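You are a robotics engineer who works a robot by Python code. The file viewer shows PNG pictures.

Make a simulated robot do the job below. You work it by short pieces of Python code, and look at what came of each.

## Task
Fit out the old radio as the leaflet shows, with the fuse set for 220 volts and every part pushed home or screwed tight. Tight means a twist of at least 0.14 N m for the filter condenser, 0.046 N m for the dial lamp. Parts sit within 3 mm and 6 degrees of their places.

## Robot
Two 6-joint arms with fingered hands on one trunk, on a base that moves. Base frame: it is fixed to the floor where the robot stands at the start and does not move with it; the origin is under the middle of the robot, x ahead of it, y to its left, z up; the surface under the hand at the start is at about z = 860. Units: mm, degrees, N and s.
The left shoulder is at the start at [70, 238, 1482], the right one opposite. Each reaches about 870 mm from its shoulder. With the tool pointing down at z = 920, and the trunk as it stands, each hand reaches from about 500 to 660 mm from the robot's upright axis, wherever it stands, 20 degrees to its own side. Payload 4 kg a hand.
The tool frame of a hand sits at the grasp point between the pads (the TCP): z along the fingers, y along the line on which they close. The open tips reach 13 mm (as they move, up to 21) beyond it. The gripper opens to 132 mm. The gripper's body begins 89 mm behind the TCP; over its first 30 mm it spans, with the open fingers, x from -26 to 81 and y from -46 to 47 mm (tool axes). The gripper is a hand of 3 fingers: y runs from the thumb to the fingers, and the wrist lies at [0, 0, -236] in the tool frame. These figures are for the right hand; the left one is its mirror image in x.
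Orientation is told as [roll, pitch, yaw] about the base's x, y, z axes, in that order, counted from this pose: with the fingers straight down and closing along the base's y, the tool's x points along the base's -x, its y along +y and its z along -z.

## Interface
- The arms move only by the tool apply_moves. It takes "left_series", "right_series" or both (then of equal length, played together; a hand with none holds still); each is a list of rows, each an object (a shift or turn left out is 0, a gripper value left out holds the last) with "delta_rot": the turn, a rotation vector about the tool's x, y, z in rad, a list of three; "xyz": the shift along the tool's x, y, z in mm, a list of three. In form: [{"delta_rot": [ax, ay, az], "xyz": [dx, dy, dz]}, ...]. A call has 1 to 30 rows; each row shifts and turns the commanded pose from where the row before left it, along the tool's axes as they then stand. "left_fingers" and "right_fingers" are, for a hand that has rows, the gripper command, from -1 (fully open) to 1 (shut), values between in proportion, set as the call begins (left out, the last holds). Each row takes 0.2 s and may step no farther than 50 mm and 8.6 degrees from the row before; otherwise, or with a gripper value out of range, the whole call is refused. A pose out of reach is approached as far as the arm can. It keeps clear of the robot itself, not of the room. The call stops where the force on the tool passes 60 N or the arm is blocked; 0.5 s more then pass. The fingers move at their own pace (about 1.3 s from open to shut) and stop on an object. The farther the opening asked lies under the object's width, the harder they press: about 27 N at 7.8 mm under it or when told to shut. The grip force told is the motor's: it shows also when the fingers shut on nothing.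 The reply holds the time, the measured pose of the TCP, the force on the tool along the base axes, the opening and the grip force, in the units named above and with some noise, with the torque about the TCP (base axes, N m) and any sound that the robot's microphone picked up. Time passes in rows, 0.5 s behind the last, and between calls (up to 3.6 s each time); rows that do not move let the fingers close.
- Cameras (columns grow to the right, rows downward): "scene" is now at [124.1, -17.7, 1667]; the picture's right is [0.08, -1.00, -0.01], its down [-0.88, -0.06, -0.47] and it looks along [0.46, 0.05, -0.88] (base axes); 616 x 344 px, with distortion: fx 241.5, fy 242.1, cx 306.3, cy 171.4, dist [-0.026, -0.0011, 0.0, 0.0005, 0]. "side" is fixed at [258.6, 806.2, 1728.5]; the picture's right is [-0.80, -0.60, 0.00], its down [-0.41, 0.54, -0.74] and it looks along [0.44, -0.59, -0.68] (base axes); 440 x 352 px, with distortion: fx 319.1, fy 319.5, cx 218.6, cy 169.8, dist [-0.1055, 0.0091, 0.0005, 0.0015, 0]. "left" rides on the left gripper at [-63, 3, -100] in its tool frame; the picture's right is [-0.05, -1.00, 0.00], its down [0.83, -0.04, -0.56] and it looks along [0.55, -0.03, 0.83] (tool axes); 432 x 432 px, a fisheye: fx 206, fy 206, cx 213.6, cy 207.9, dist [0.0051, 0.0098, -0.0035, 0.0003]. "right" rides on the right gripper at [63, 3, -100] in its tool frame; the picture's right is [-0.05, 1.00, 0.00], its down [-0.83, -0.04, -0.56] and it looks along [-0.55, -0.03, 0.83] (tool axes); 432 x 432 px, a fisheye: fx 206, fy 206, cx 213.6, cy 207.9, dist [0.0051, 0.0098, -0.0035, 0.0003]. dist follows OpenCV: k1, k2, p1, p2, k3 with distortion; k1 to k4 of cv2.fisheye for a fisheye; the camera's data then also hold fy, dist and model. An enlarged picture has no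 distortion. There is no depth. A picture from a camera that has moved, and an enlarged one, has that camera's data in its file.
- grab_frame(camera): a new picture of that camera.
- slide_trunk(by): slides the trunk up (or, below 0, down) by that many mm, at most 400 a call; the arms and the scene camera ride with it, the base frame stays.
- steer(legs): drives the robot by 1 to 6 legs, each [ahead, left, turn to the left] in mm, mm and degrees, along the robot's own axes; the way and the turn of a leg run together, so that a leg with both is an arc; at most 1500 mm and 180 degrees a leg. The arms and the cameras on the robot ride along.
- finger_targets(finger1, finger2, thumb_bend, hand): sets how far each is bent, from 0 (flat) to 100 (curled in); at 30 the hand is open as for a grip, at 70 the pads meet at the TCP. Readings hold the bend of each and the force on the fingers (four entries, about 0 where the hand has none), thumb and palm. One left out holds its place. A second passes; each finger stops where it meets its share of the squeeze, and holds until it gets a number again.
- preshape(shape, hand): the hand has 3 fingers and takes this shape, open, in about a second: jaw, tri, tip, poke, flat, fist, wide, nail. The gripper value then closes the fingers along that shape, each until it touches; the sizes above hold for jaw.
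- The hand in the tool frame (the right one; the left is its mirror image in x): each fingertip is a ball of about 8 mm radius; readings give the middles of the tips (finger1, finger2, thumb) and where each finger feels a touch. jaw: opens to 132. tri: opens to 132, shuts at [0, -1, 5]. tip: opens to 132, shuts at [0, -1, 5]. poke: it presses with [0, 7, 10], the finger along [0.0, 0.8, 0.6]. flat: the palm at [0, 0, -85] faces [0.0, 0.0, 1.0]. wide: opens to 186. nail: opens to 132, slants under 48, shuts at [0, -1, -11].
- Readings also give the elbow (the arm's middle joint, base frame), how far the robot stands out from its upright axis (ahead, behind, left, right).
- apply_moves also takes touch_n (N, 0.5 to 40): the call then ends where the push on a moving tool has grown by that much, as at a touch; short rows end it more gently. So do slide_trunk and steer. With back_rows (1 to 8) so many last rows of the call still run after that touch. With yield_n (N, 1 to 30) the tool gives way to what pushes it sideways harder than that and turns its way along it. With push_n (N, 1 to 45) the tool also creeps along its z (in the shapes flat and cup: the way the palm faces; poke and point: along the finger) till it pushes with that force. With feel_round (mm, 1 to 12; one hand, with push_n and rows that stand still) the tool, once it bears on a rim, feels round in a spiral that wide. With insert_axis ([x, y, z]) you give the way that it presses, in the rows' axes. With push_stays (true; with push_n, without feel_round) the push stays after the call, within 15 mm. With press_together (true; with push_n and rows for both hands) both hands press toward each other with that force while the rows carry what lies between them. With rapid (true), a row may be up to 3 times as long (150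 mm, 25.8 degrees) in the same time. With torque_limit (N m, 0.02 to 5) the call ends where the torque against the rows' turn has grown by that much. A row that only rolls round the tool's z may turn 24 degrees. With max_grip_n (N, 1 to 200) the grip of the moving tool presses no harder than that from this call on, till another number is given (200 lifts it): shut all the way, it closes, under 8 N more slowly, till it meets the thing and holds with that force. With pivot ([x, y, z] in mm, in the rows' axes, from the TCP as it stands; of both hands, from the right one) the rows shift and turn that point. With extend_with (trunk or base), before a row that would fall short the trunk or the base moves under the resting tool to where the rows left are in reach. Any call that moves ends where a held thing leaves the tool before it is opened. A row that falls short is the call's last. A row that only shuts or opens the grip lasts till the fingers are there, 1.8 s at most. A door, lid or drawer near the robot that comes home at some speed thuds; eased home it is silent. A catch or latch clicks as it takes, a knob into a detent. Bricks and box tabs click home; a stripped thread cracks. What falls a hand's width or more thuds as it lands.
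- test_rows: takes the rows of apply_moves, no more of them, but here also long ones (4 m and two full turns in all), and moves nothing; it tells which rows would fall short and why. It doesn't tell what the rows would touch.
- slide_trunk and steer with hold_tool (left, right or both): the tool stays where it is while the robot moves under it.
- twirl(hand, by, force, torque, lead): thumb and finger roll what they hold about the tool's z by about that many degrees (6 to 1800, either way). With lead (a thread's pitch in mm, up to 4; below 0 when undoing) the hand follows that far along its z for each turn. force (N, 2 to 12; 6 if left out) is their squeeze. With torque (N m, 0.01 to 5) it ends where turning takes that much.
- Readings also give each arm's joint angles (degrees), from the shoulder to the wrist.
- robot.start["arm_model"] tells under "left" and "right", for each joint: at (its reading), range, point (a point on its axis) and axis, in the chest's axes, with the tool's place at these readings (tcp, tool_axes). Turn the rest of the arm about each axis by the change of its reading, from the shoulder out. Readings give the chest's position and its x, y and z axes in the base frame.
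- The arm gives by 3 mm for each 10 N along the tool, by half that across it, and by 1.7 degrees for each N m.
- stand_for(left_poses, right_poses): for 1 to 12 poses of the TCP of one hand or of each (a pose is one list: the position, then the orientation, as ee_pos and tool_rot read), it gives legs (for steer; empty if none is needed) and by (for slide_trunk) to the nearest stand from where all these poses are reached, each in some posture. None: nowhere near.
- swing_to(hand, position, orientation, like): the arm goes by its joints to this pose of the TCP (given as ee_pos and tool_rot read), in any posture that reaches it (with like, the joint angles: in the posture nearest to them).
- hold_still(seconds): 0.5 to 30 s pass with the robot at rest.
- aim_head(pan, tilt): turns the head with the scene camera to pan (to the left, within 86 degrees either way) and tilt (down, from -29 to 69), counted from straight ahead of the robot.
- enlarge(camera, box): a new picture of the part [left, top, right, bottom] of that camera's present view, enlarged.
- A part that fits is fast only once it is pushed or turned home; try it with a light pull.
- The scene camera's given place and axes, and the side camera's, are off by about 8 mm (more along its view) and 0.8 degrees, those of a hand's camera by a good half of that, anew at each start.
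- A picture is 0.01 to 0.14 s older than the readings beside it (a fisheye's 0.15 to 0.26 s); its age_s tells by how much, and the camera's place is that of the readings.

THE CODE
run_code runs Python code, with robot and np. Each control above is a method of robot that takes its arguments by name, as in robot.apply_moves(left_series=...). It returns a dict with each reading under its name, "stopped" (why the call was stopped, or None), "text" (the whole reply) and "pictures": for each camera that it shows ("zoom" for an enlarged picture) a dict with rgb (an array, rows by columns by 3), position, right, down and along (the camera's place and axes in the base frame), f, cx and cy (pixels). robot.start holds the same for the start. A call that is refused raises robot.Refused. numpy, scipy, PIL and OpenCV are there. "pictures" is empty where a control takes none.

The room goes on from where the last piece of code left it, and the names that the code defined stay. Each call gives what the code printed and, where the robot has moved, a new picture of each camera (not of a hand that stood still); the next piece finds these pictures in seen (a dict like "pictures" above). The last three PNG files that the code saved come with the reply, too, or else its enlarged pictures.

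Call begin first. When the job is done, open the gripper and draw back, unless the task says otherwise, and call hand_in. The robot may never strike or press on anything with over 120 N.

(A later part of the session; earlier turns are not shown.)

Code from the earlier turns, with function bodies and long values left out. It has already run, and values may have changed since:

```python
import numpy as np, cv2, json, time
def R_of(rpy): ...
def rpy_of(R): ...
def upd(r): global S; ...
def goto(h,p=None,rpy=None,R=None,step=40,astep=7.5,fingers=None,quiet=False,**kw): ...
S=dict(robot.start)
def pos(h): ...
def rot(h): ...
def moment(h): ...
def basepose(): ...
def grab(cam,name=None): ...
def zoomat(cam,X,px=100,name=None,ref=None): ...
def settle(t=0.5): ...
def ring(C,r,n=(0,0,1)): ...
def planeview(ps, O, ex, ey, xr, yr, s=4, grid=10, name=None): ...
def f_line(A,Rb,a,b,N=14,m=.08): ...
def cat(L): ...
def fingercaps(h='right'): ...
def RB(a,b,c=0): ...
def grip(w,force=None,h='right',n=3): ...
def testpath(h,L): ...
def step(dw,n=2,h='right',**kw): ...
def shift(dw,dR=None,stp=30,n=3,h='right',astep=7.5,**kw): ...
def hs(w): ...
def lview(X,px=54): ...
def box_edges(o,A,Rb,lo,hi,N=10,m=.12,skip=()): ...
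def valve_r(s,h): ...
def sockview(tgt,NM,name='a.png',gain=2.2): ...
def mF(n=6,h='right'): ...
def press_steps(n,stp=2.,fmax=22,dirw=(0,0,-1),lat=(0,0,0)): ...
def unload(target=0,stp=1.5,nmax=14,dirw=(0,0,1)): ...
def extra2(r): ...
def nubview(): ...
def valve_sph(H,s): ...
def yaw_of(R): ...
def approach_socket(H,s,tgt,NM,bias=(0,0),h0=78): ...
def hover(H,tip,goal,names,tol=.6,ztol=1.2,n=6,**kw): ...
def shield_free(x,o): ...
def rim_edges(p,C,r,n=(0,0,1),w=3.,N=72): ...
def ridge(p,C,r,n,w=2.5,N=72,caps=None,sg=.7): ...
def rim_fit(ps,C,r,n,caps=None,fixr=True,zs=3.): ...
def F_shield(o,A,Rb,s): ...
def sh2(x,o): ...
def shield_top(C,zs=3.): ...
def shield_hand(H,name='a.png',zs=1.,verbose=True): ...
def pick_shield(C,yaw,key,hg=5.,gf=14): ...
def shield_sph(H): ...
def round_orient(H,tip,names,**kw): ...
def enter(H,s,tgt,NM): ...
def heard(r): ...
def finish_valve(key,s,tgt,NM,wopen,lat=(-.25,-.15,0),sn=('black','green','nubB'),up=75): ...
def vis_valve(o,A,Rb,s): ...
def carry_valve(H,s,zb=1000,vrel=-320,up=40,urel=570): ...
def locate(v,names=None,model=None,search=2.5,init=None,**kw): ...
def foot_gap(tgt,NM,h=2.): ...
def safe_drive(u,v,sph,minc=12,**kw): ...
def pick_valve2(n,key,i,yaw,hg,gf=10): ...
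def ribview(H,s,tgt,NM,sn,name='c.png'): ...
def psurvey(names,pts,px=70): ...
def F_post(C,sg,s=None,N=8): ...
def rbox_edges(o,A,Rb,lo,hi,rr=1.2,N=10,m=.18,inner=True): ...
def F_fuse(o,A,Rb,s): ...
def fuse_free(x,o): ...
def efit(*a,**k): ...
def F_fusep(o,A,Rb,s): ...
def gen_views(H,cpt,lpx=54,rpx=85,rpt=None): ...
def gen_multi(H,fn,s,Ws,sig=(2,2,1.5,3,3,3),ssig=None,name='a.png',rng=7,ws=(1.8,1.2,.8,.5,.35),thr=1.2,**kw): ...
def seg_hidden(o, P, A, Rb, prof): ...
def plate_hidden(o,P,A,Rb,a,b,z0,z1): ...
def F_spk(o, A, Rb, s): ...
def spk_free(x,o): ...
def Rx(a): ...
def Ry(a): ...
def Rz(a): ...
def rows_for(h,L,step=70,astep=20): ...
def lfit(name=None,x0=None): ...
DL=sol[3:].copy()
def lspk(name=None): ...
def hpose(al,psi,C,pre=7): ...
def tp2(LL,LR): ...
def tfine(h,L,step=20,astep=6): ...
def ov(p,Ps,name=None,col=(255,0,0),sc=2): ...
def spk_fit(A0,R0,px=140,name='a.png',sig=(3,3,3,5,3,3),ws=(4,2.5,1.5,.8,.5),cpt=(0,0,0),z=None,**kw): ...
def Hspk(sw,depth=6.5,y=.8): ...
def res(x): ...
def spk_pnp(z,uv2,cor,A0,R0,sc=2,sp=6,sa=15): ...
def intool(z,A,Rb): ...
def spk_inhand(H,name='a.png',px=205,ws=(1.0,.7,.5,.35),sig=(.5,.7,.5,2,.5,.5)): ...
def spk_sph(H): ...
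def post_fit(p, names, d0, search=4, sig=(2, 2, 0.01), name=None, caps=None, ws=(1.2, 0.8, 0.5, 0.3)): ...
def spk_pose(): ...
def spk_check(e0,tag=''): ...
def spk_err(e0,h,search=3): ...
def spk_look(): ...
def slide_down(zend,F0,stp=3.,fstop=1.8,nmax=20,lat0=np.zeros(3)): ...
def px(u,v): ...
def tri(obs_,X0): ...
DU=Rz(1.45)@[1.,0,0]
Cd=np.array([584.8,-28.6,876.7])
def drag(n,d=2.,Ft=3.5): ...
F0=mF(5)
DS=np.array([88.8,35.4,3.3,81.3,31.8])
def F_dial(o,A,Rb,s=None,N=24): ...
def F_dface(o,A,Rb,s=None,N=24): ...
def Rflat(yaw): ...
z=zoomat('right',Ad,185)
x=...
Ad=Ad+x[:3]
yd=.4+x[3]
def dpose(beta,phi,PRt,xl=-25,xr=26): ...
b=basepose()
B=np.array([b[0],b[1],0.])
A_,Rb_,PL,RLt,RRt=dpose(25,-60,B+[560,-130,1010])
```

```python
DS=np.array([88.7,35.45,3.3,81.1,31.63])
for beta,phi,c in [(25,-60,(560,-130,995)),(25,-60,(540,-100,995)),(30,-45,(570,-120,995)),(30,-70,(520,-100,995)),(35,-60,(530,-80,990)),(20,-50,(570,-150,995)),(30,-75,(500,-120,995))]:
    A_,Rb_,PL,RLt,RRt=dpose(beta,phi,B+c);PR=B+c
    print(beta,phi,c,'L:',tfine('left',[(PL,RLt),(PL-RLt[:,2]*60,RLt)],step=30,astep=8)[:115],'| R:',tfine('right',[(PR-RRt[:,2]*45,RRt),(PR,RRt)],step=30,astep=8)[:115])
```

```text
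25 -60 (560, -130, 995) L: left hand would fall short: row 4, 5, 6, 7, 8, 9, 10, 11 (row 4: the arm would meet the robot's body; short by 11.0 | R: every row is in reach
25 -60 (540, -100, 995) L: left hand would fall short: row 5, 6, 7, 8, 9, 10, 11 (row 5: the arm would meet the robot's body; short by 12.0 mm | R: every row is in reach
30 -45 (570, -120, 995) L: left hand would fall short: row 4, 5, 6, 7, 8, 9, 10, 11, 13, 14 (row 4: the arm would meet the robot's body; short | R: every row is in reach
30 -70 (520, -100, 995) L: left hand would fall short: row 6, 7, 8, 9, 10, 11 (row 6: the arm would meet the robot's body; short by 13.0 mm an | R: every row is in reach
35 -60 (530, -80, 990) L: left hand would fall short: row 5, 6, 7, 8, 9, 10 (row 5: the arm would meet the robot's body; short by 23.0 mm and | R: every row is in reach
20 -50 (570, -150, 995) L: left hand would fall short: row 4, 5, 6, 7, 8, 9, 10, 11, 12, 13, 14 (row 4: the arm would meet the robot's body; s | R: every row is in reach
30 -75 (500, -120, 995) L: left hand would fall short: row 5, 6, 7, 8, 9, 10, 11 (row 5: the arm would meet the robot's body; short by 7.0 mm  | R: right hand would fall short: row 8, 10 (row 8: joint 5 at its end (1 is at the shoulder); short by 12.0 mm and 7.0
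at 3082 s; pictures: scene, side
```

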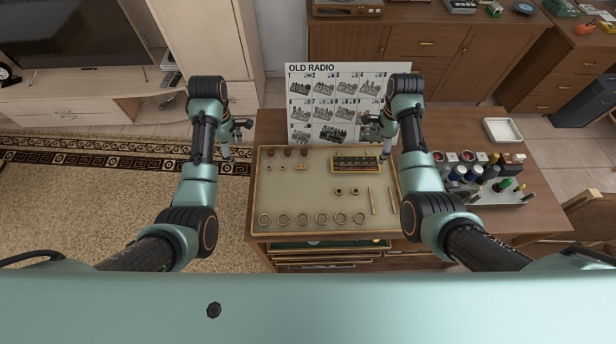

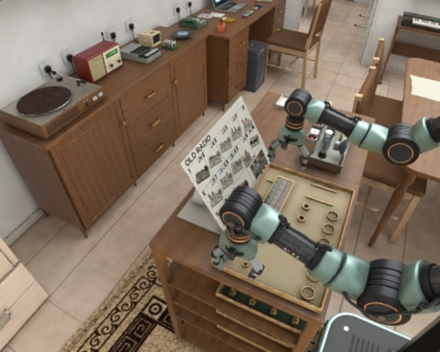

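```python
for beta,phi,c in [(35,-70,(530,-55,990)),(35,-80,(510,-55,990)),(40,-70,(530,-40,990)),(30,-70,(530,-70,990)),(30,-80,(520,-70,990)),(30,-60,(540,-60,990)),(25,-70,(540,-80,990))]:
    A_,Rb_,PL,RLt,RRt=dpose(beta,phi,B+c);PR=B+c
    print(beta,phi,c,'wr',(PL-236*RLt[:,2]-B).round(),(PR-236*RRt[:,2]-B).round(),'L:',tfine('left',[(PL+[0,110,10],RLt),(PL,RLt),(PL-RLt[:,2]*60,RLt)],step=30,astep=8)[:105],'| R:',tfine('right',[(PR+[0,-100,10],RRt),(PR-RRt[:,2]*45,RRt),(PR,RRt)],step=30,astep=8)[:105])
```

```text
35 -70 (530, -55, 990) wr [ 504.  164. 1101.] [ 576. -182. 1183.] L: every row is in reach | R: every row is in reach
35 -80 (510, -55, 990) wr [ 523.  166. 1101.] [ 534. -188. 1183.] L: every row is in reach | R: every row is in reach
40 -70 (530, -40, 990) wr [ 508.  170. 1120.] [ 582. -183. 1171.] L: every row is in reach | R: every row is in reach
30 -70 (530, -70, 990) wr [ 501.  158. 1082.] [ 570. -181. 1194.] L: every row is in reach | R: every row is in reach
30 -80 (520, -70, 990) wr [ 531.  159. 1082.] [ 540. -186. 1194.] L: every row is in reach | R: every row is in reach
30 -60 (540, -60, 990) wr [ 472.  159. 1082.] [ 599. -162. 1194.] L: left hand would fall short: row 15 (row 15: the arm would meet the robot's body; short by 7.0 mm and 0.0  | R: every row is in reach
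25 -70 (540, -80, 990) wr [ 509.  155. 1062.] [ 574. -174. 1204.] L: every row is in reach | R: every row is in reach
at 3082 s; pictures: scene, side
```

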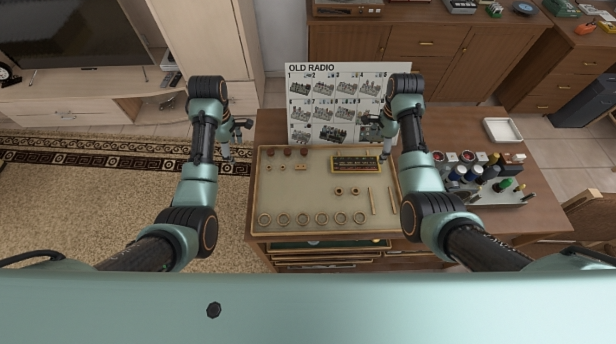

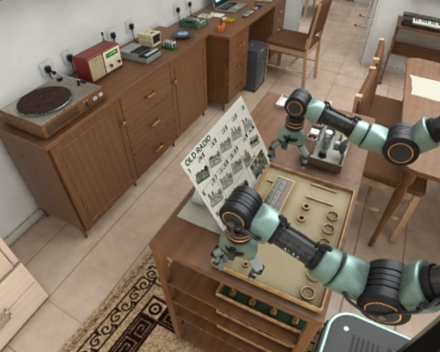

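```python
r=upd(robot.slide_trunk(by=20));settle(.5)
grip(30,None,n=4)
L=[(B+[580,-250,1052],R_of([0,0,-110]))];t_=testpath('right',L);print(t_);assert 'every' in t_
goto('right',L[0][0],R=L[0][1]);print(pos('left'),S['left_shape'])
grip(88,None,h='left',n=4)
safe_drive(-28,-215,hs(30),minc=20)
b=basepose();B=np.array([b[0],b[1],0.]);print(pos('left'),pos('right'))
Rbd=Rflat(yd);RLp=Rbd@np.diag([-1.,-1,1]);PLp=Ad+Rbd@[-25,0,1.65-4.7]
print(PLp,testpath('left',[(PLp+[0,0,60],RLp),(PLp-[0,0,3],RLp)]))
```

```text
every row is in reach
right t 3086.9 pos [ 556.2 -102.1 1051.3] rot [  -0.2   -0.3 -110.2] F [-0.   1.1  0.4] M [ 0.01 -0.    0.01] w 30.0 g 0.1 stop None
[ 531.46  380.26 1021.  ] jaw
drive clear [('vn_blue', 51.1), ('sh_red1', 56.0), ('sh_red2', 56.0)]
base [ -29.27 -213.11    0.5 ]
[ 528.89   19.76 1021.4 ] [ 553.38 -460.81 1052.2 ]
[560.64  -3.74 880.25] every row is in reach
at 3094 s; pictures: scene, right, left, side
```

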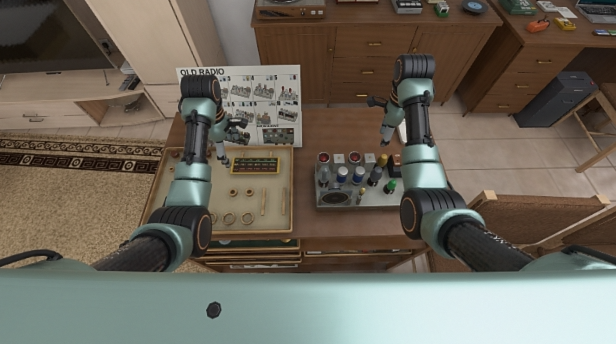

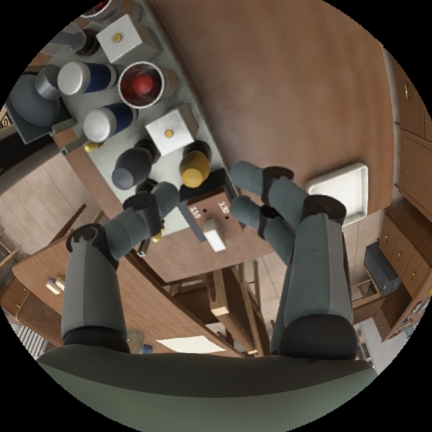

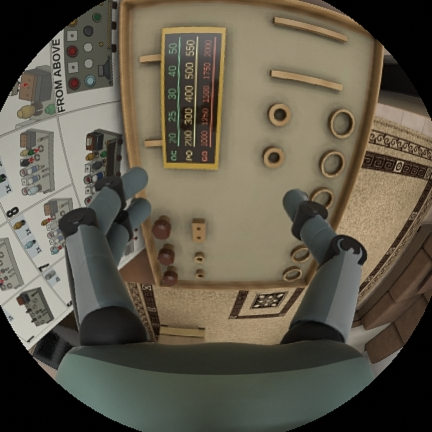

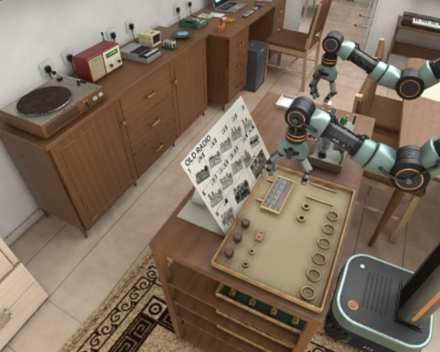

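```python
goto('left',PLp+[0,0,30],R=RLp,step=20);settle(.7)
def lpic(X,px):
    l=lview(X,px);l['position']=l['position']+rot('left')@DL;l['position0']=l['position'];return l
def dial_lfit(A0,R0,px=215,sig=(3,3,3,.01,.01,1.5),ws=(3,2,1.2,.7,.4),name='a.png',cx=10):
    l=lpic(A0+R0@[cx,0,0],px)
    x=efit([l],lambda x,o:F_dface(o,A0+x[:3],R0@RB(*x[3:6])),[0]*6,list(sig),ws=ws,caps=fingercaps('left'),thr=1.2)
    A,Rb=A0+x[:3],R0@RB(*x[3:6]);P,R=pos('left'),rot('left');ft=np.array(S['left_fingertips'])@R.T+P
    ov(l,[F_dface(l['position'],A,Rb)[0],np.vstack([ring(f,8,f-l['position']) for f in ft])],name)
    print('dial',A.round(1),'in left tool',(R.T@(A-P)).round(1),(R.T@Rb*57.3).round(1));return A,Rb
A1,R1=dial_lfit(Ad,Rbd)
```

```text
left t 3096.3 pos [559.9  -1.2 909.9] rot [  0.    0.  -89.4] F [-0.5  0.3  0.5] M [ 0.01 -0.04  0.  ] w 86.9 g 0.1 stop None
efit [-1.08  1.46 -0.85 -0.   -0.    0.13]
dial [559.8 -27.3 876.4] in left tool [-26.   -0.6  33.7] [[-57.3   0.2   0. ]
 [ -0.2 -57.3  -0. ]
 [  0.   -0.   57.3]]
at 3097 s; pictures: scene, left, side, a.png
```

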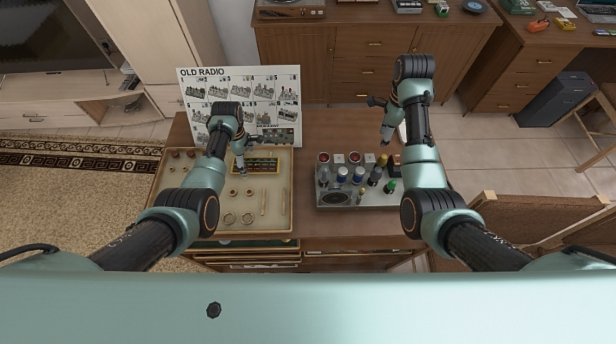

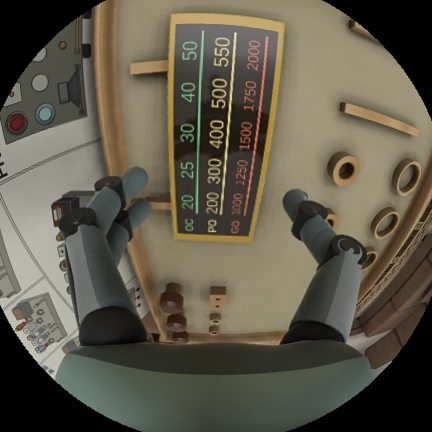

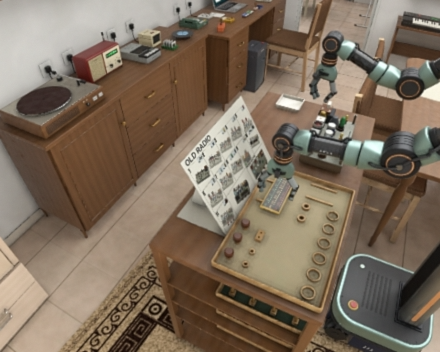

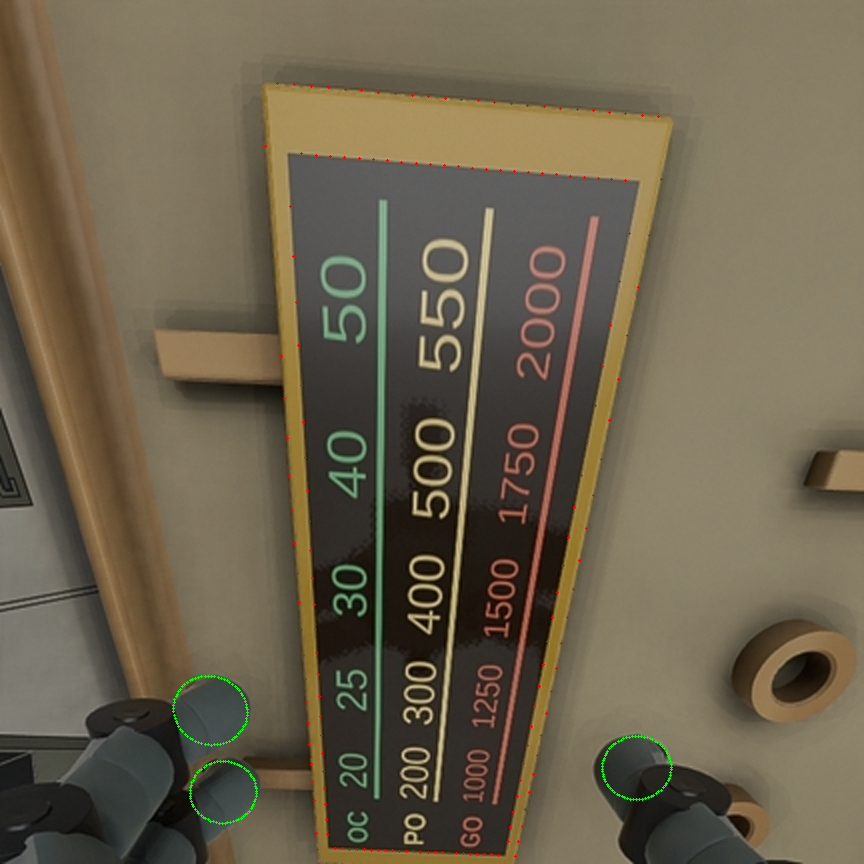

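```python
shift(np.array([-.5,-1,-24.]),stp=5,n=4,h='left');FL0=mF(5,'left')
for i in range(7):
    r=step(np.array([0,0,-1.2]),n=4,h='left');F=np.array(S['left_mean force'])-FL0;print(pos('left').round(1),F.round(1),S['left_finger forces'][:5]);extra2(r)
    if F[2]>.9 or pos('left')[2]<879.6: break
A1,R1=dial_lfit(A1,R1,px=235,sig=(2,2,2,.01,.01,1),ws=(2,1.2,.7,.4))
```

```text
[559.9  -2.6 885.2] [ 0.3 -0.1  0.4] [0.1, 0.0, 0.0, 0.1, 0.0]
[559.9  -2.7 883.1] [ 0.5 -0.4  0.2] [0.0, 0.0, 0.0, 0.0, 0.0]
[558.8  -1.9 883.2] [ 0.3 -0.3 -0.3] [0.0, 0.0, 0.1, 0.0, 0.1]
[559.7  -1.8 882.4] [ 0.4 -0.   0. ] [0.0, 0.0, 0.0, 0.1, 0.0]
[559.8  -2.3 880.4] [ 0.6 -0.4 -0.1] [0.0, 0.0, 0.0, 0.0, 0.1]
[560.4  -1.6 879.3] [ 0.3 -0.3  0.3] [0.0, 0.0, 0.0, 0.0, 0.0]
efit [-1.95 -2.61  1.04 -0.    0.   -0.01]
dial [557.8 -29.9 877.4] in left tool [-28.2  -2.9   1.9] [[-57.3   0.2   0. ]
 [ -0.2 -57.3  -0. ]
 [  0.   -0.   57.3]]
at 3107 s; pictures: scene, left, side, a.png
```

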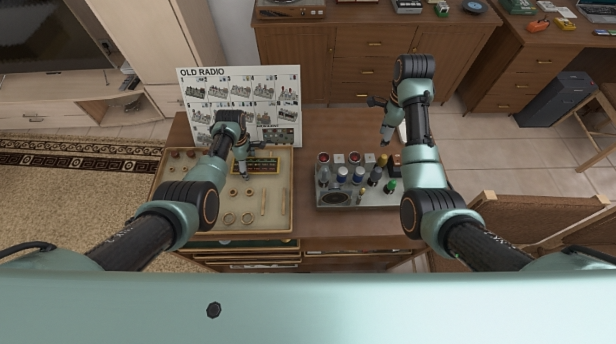

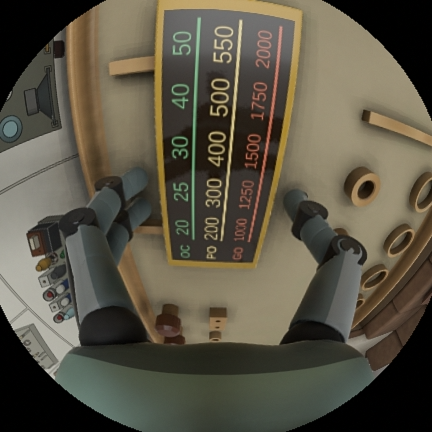

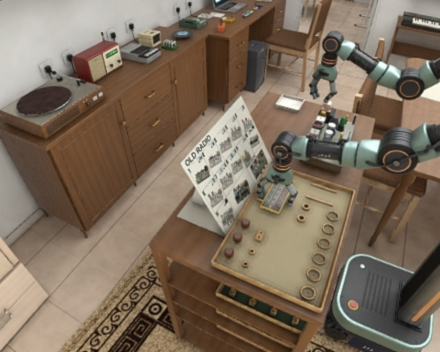

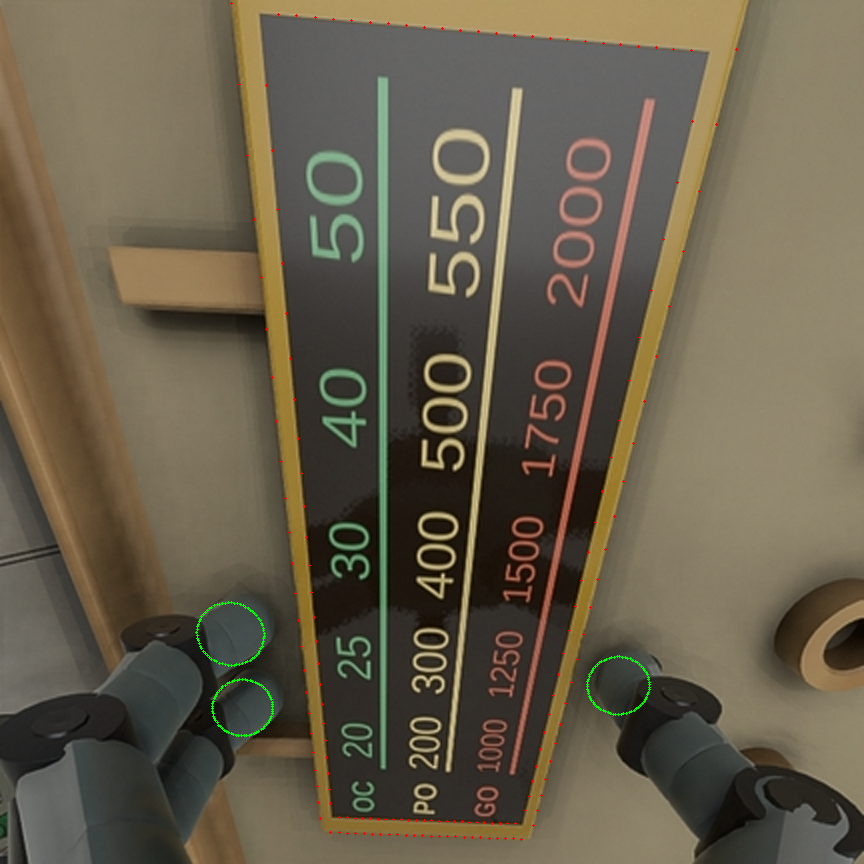

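```python
shift(np.array([-2.3,0,.3]),stp=1,n=5,h='left')
A1,R1=dial_lfit(A1,R1,px=235,sig=(2,2,2,.01,.01,1),ws=(2,1.2,.7,.4),name=None)
r=grip(None,5,h='left',n=16);print(S['left_width'],S['left_finger forces'],S['left_fingertips'],mF(4,'left')-FL0);extra2(r)
r=grip(None,13,h='left',n=10);print(S['left_width'],S['left_finger forces'],S['left_fingertips'],mF(4,'left')-FL0);extra2(r)
A1,R1=dial_lfit(A1,R1,px=235,sig=(2,2,2,2,2,1),ws=(2,1.2,.7,.4))
```

```text
efit [-1.37  2.71 -0.43 -0.   -0.   -0.22]
dial [556.5 -27.2 877. ] in left tool [-24.9  -1.5   2.9] [[-57.3  -0.    0. ]
 [  0.  -57.3  -0. ]
 [  0.   -0.   57.3]]
68.2 [2.5, 2.1, 0.0, 0.0, 4.7, 0.0] [[-11.1, 41.4, 6.8], [12.4, 41.2, 6.0], [-0.7, -45.7, 4.3]] [ 0.09 -0.25  0.48]
66.5 [6.1, 6.5, 0.0, 0.0, 12.5, 0.0] [[-11.5, 39.8, 4.8], [12.5, 40.0, 5.4], [0.0, -44.5, 3.7]] [0.16 0.08 0.24]
efit [-0.28 -0.82  0.05  0.16  0.02 -1.27]
dial [556.2 -28.  877. ] in left tool [-25.8  -1.8   2.6] [[-57.3  -1.3  -0. ]
 [  1.3 -57.3   0.2]
 [ -0.    0.2  57.3]]
at 3117 s; pictures: scene, left, side, a.png
```

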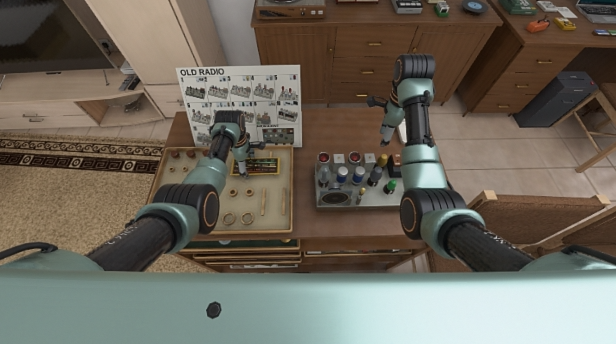

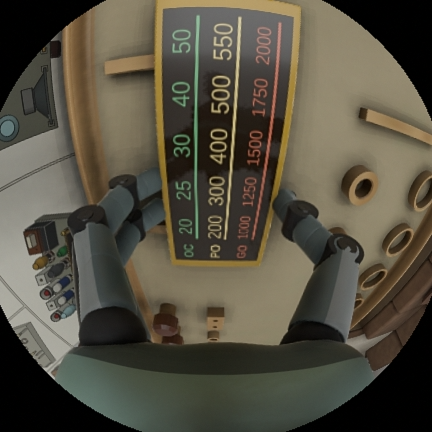

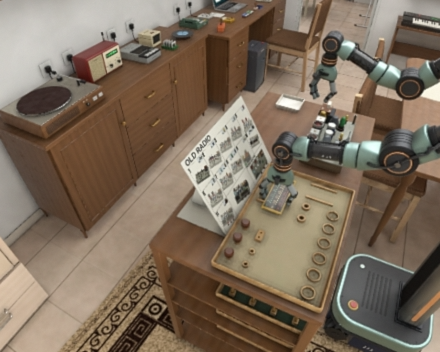

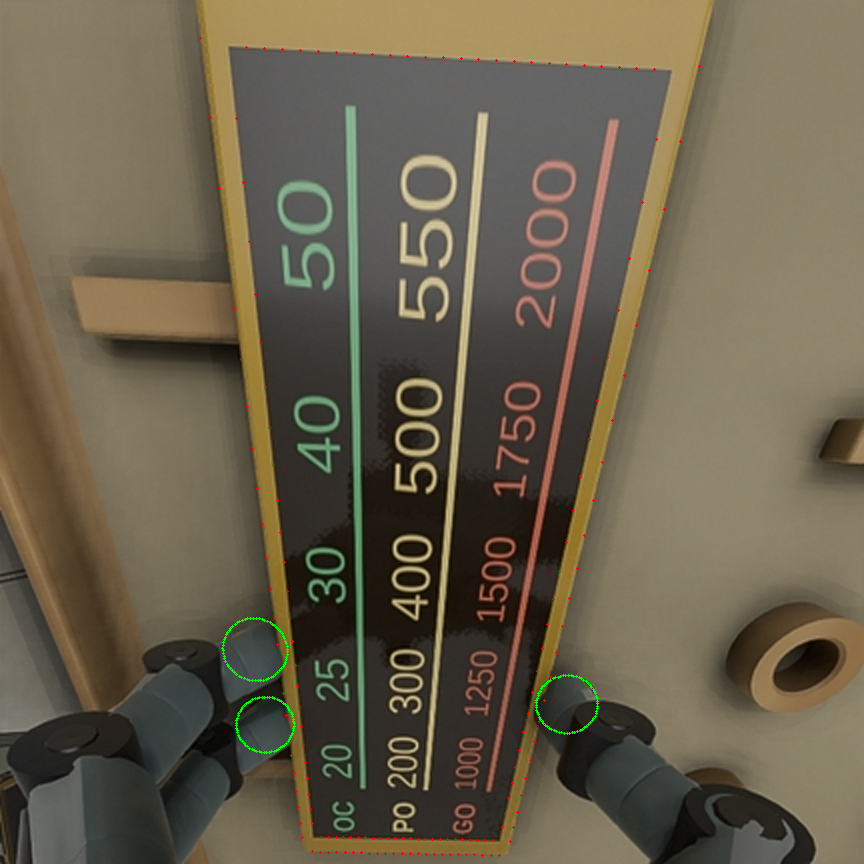

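```python
HLd=(rot('left').T@(A1-pos('left')),rot('left').T@R1)
def dial_left(name='a.png',**kw):
    global HLd
    A,Rb=dial_lfit(pos('left')+rot('left')@HLd[0],rot('left')@HLd[1],px=235,sig=(2,2,2,3,3,1.5),ws=(2.5,1.5,.8,.4),name=name,**kw)
    HLd=(rot('left').T@(A-pos('left')),rot('left').T@Rb)
r=shift(np.array([0,0,8.]),stp=2,n=6,h='left');extra2(r);print(mF(8,'left'),moment('left'),S['left_width']);dial_left('b.png')
if abs(HLd[1][2,0])<.08 and HLd[0][2]<7:
    r=shift(np.array([-10,0,45.]),stp=5,n=6,h='left');extra2(r);print(mF(8,'left'),moment('left'),S['left_width']);dial_left()
```

```text
[ 0.04 -0.16 -1.21] [ 0.02 -0.02  0.02] 66.5
efit [ 1.06  0.13 -1.17  0.6  -2.71  0.83]
dial [555.  -27.3 884.1] in left tool [-25.6  -0.7   3.8] [[-57.2  -0.4   2.7]
 [  0.5 -57.3   0.7]
 [  2.7   0.7  57.2]]
['stopped in row 11 (left hand): the held thing left the tool; the commanded pose is now the measured one']
[-0.01  0.07 -0.03] [-0.02 -0.01  0.05] 0.0
efit [ 1.18  1.62 -2.25  0.15  0.24  0.83]
dial [549.  -27.2 923.4] in left tool [-24.    0.4   6. ] [[-57.2   0.4   2.5]
 [ -0.4 -57.3   0.8]
 [  2.5   0.8  57.2]]
at 3125 s; pictures: scene, left, side, b.png, a.png
```

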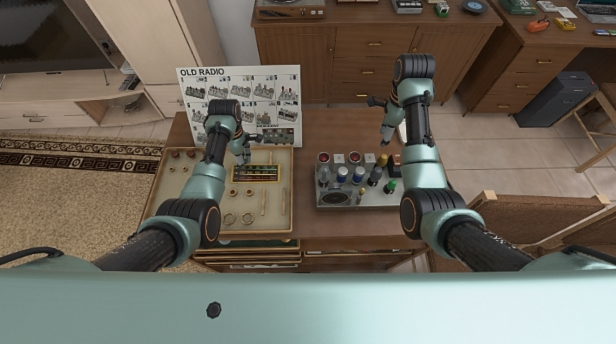

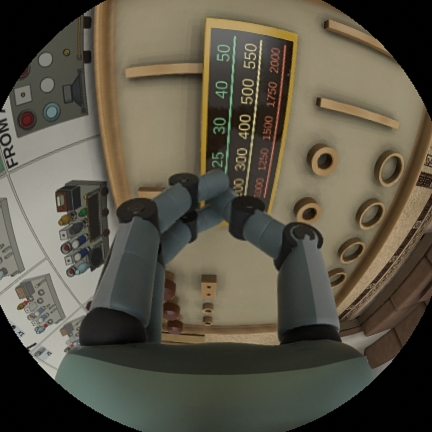

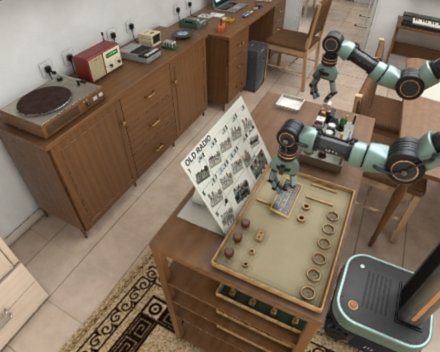

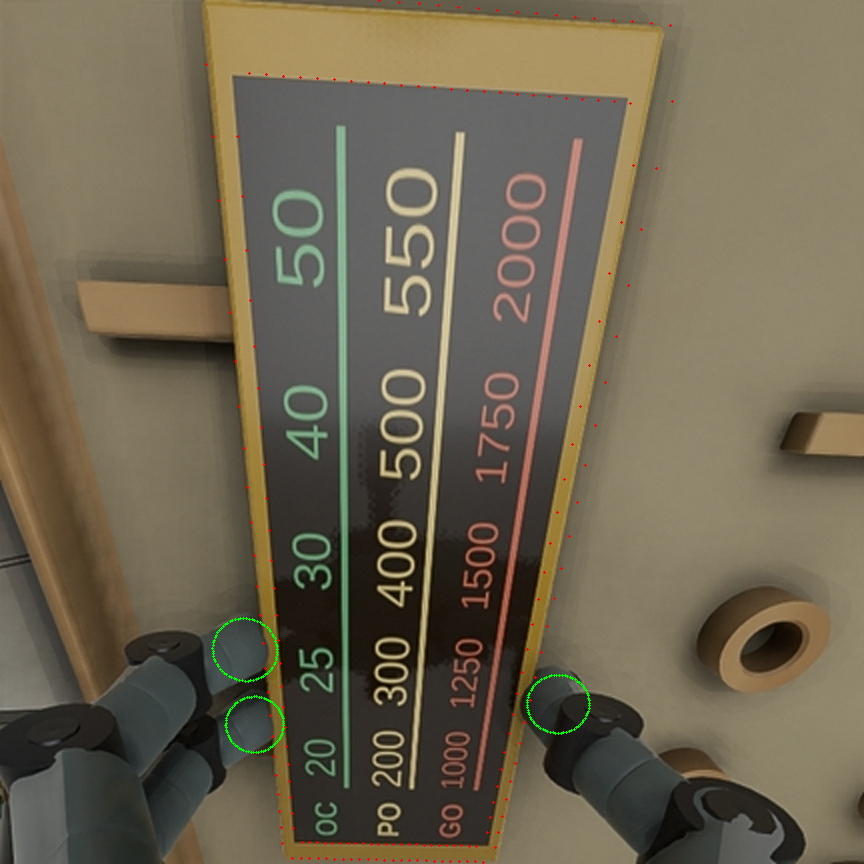

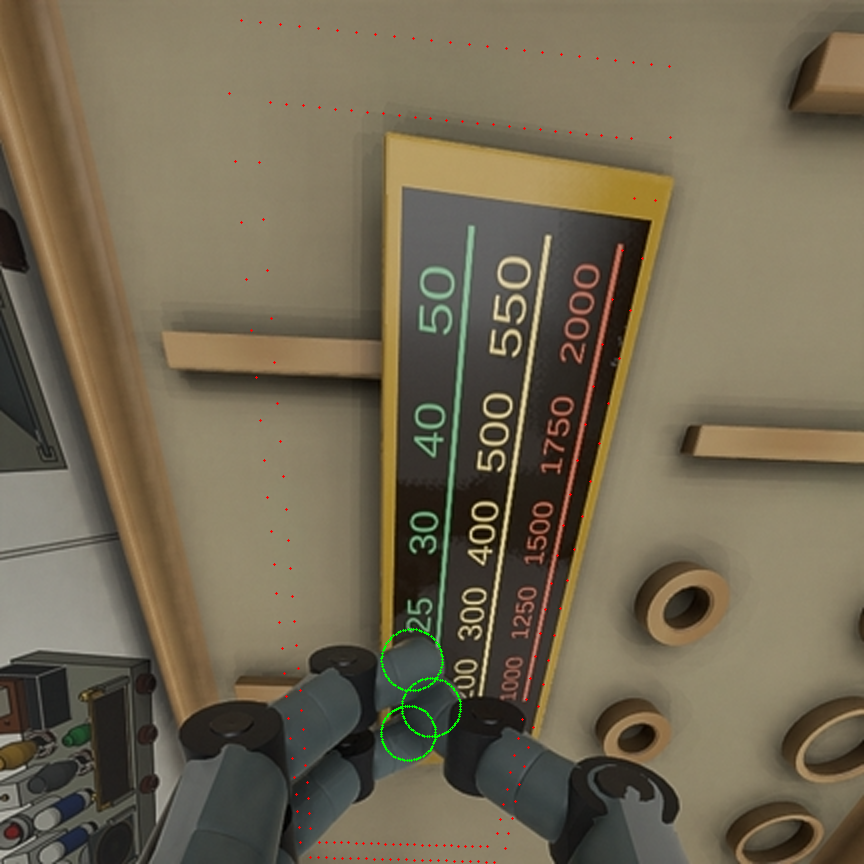

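```python
grip(88,None,h='left',n=8)
shift(np.array([-15,0,20.]),stp=10,n=5,h='left');print(pos('left'))
l=lpic(np.array([525,-25,875.]),200);ov(l,[],'a.png')
planeview([l],np.array([0,0,875.]),np.array([0,-1.,0]),np.array([-1.,0,0]),(-90,140),(-660,-440),s=4,name='b.png')
s_=zoomat('side',np.array([525,-25,875.]),45);ov(s_,[],'c.png');
```

```text
[531.5   -1.14 948.7 ]
at 3129 s; pictures: scene, left, side, a.png, b.png, c.png
```

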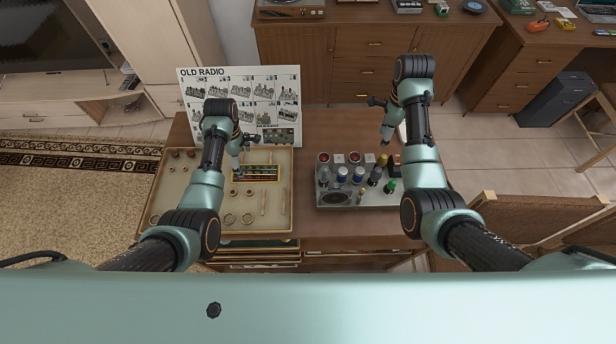

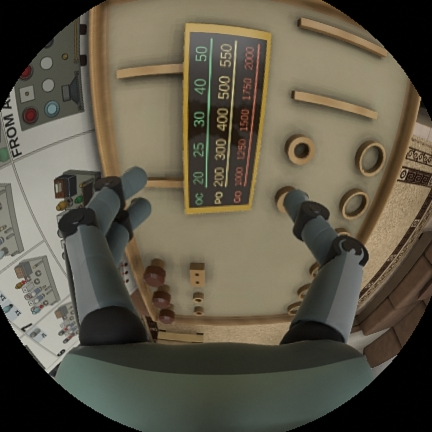

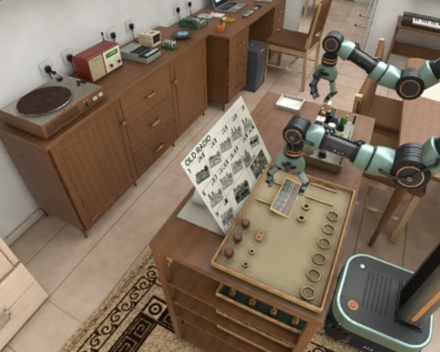

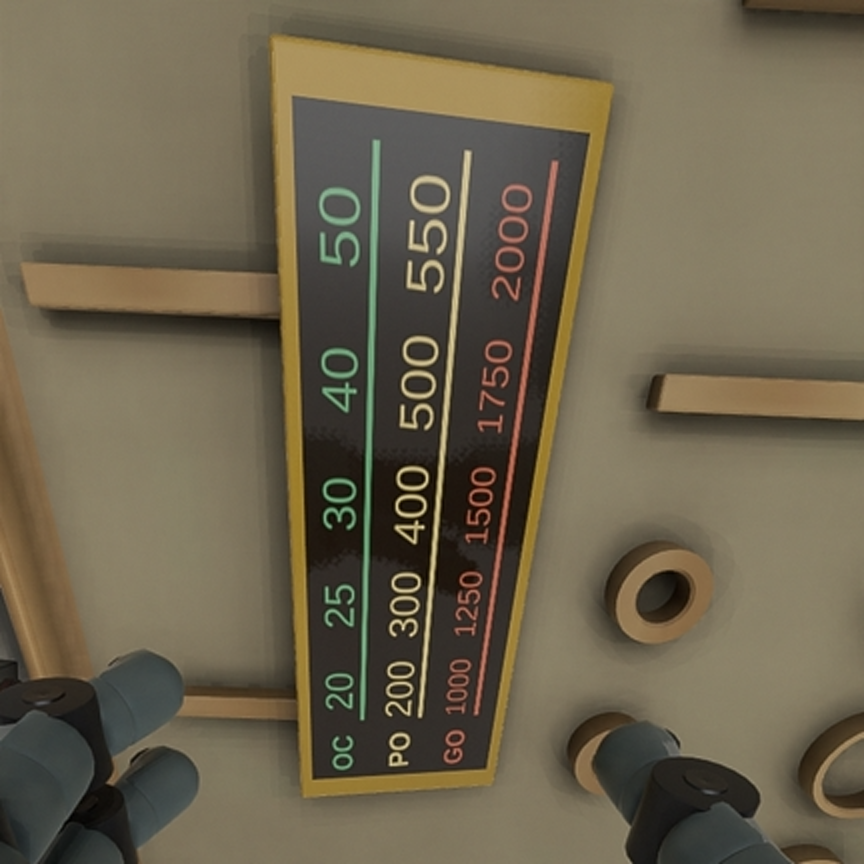

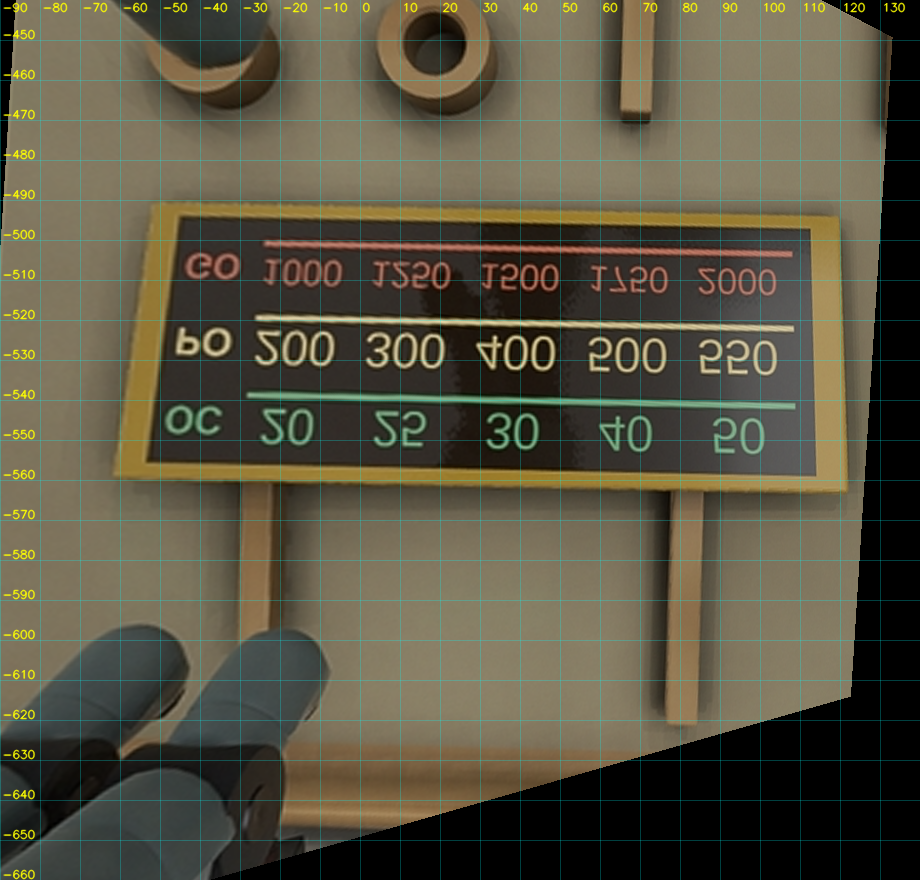

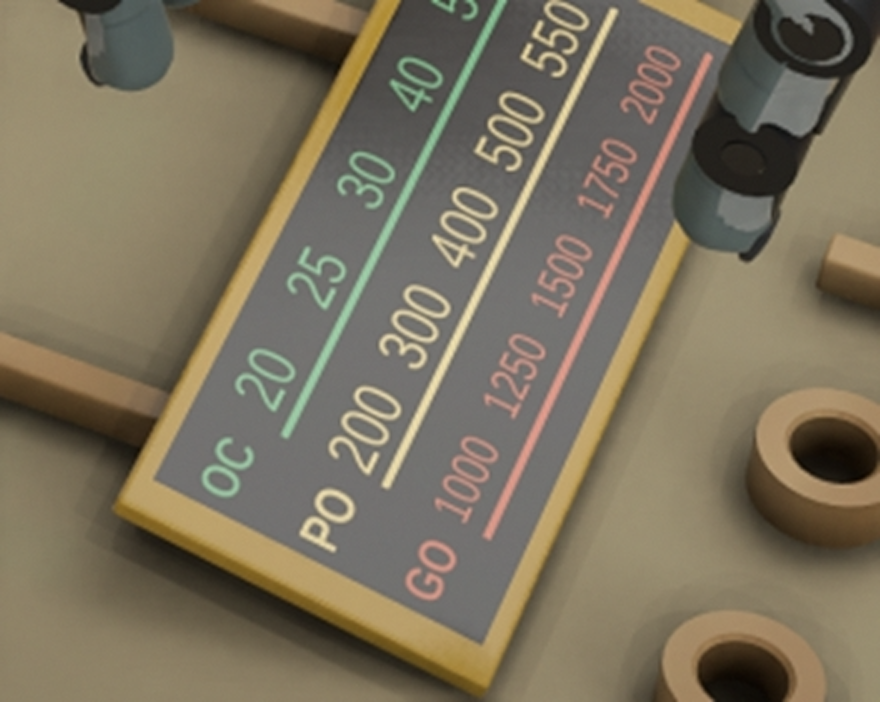

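```python
grip(83,None,h='left',n=5);print(S['left_fingertips'])
RLp=R_of([0,0,-89])
goto('left',np.array([531.,-31,900]),R=RLp,step=15);settle(.6)
def lcheck(name='a.png',zp=869.):
    P,R=pos('left'),rot('left');ft=np.array(S['left_fingertips'])@R.T+P;l=lpic(P+[0,-10,-15],215)
    ov(l,[np.vstack([ring(f,8,f-l['position']) for f in ft]),np.vstack([ring(np.array([f[0],f[1],zp]),8) for f in ft])],name);print(ft.round(1))
lcheck()
```

```text
[[-11.9, 49.0, 5.2], [12.5, 48.4, 5.2], [-0.1, -49.7, 4.2]]
left t 3131.8 pos [531.7 -31.8 899.9] rot [  0.2   0.2 -88.9] F [-0.3  0.6  0.1] M [ 0.01  0.01 -0.01] w 81.3 g 0.1 stop None
[[580.8 -42.5 895.2]
 [579.7 -18.1 895.3]
 [481.8 -32.6 895.7]]
at 3132 s; pictures: scene, left, side, a.png
```

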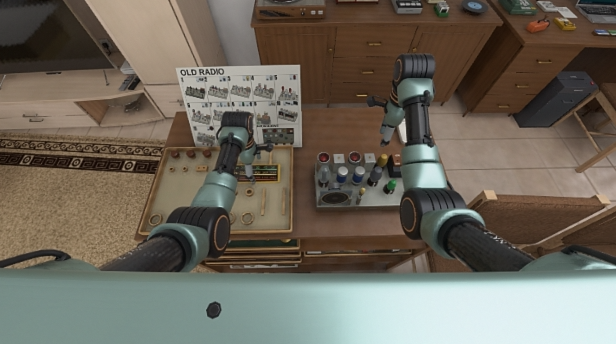

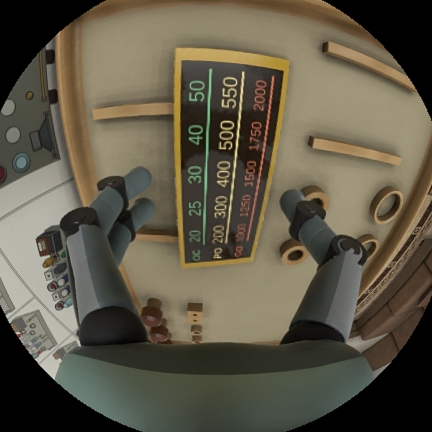

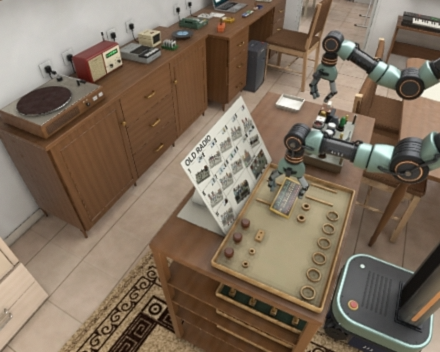

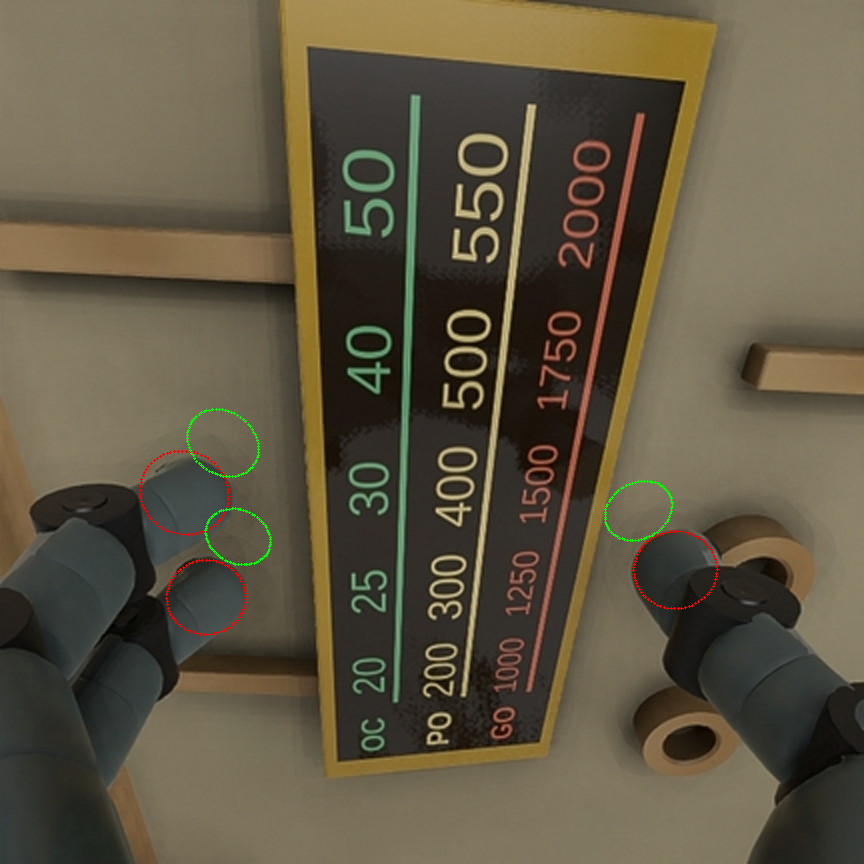

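```python
shift(np.array([-1.5,0,-17.]),stp=4,n=4,h='left');FL0=mF(5,'left')
for i in range(9):
    r=step(np.array([0,0,-1.0]),n=4,h='left');F=np.array(S['left_mean force'])-FL0;print(pos('left').round(1),F.round(1),S['left_finger forces'][:5]);extra2(r)
    if F[2]>1.2: break
zfloor=pos('left')[2]
shift(np.array([0,0,1.5]),stp=1,n=4,h='left')
for i in range(5):
    r=shift(np.array([4,0,0.]),stp=1.5,n=3,h='left');F=np.array(S['left_mean force'])-FL0;print(pos('left').round(1),F.round(1),S['left_finger forces'][:5]);extra2(r)
    if np.linalg.norm(F)>4: break
lcheck()
```

```text
[530.6 -33.4 881. ] [-0.   0.1 -0. ] [0.0, 0.0, 0.1, 0.1, 0.1]
[531.1 -33.1 881.1] [-0.2  0.3  0.1] [0.0, 0.0, 0.0, 0.1, 0.0]
[530.8 -32.  880. ] [-0.1  0.4  0.2] [0.0, 0.0, 0.0, 0.0, 0.0]
[529.5 -32.9 880.5] [-0.1  0.1 -0. ] [0.0, 0.0, 0.0, 0.0, 0.0]
[531.8 -32.  879.3] [-0.1  0.4  0.5] [0.0, 0.5, 0.1, 0.1, 0.0]
[531.9 -32.1 879.1] [-0.7  0.2  2.8] [0.8, 1.7, 0.0, 0.0, 0.5]
[535.4 -30.8 877.8] [-0.5  0.2  0.9] [0.1, 0.6, 0.0, 0.0, 0.0]
[539.7 -31.4 878.8] [-1.   0.2  0.6] [0.0, 0.4, 0.0, 0.0, 0.6]
[541.9 -30.8 878.7] [-1.2  0.5  2. ] [0.0, 0.0, 0.1, 0.1, 1.5]
[546.9 -31.6 879.1] [-0.2 -0.   1.4] [0.0, 0.0, 0.0, 0.0, 1.2]
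[551.7 -29.7 878.4] [-1.1  0.1  1.1] [0.1, 0.0, 0.0, 0.1, 1.9]
[[601.  -40.7 873.1]
 [600.7 -16.8 873.6]
 [501.  -30.9 874. ]]
at 3151 s; pictures: scene, left, side, a.png
```

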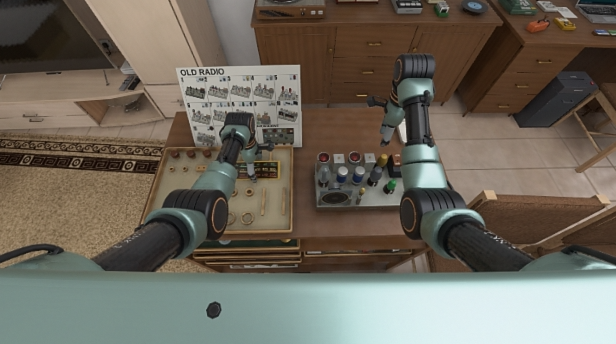

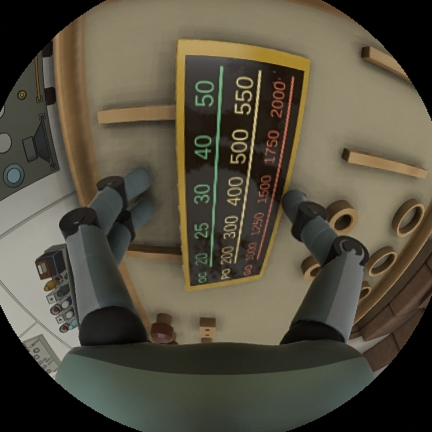

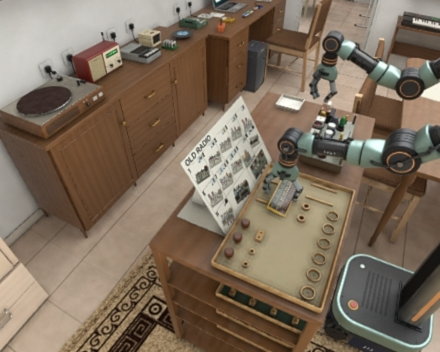

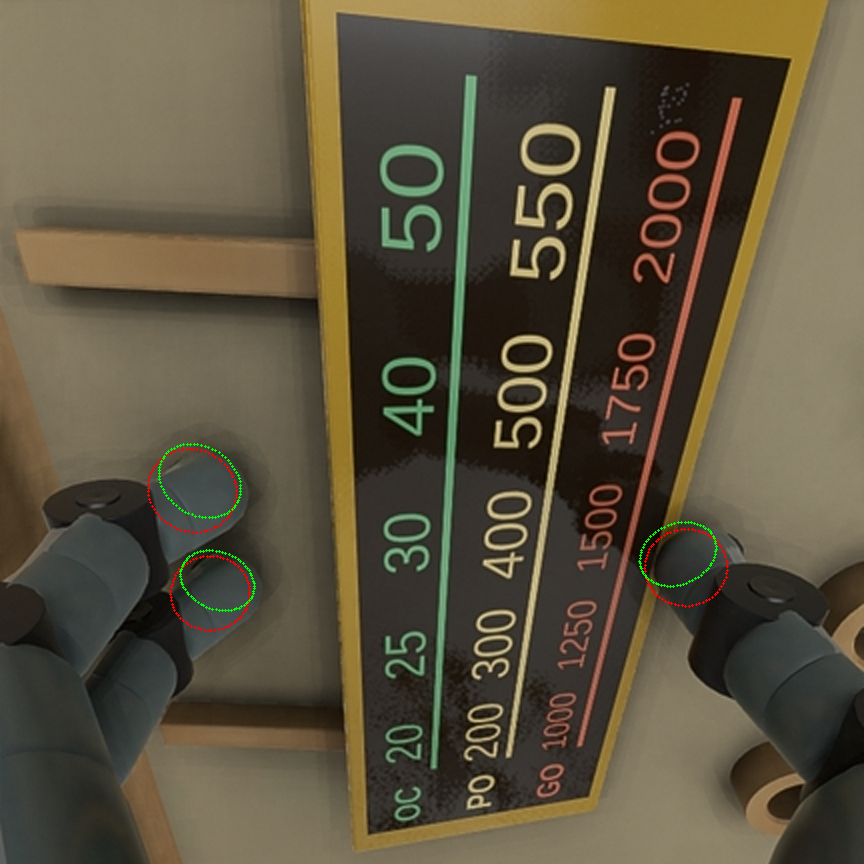

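```python
r=shift(np.array([5,0,0.3]),stp=1.2,n=3,h='left');print(pos('left').round(1),(np.array(S['left_mean force'])-FL0).round(1));extra2(r)
r=shift(np.array([-5,0,0.5]),stp=.7,n=4,h='left');print(pos('left').round(1),(np.array(S['left_mean force'])-FL0).round(1));extra2(r)
lcheck(zp=877)
```

```text
[556.  -32.3 880.7] [-1.1  0.2  1.1]
[551.  -31.7 881.7] [-0.4  0.4 -0. ]
[[600.4 -42.7 876.5]
 [600.  -18.8 877. ]
 [499.6 -33.1 877.3]]
at 3155 s; pictures: scene, side, a.png
```

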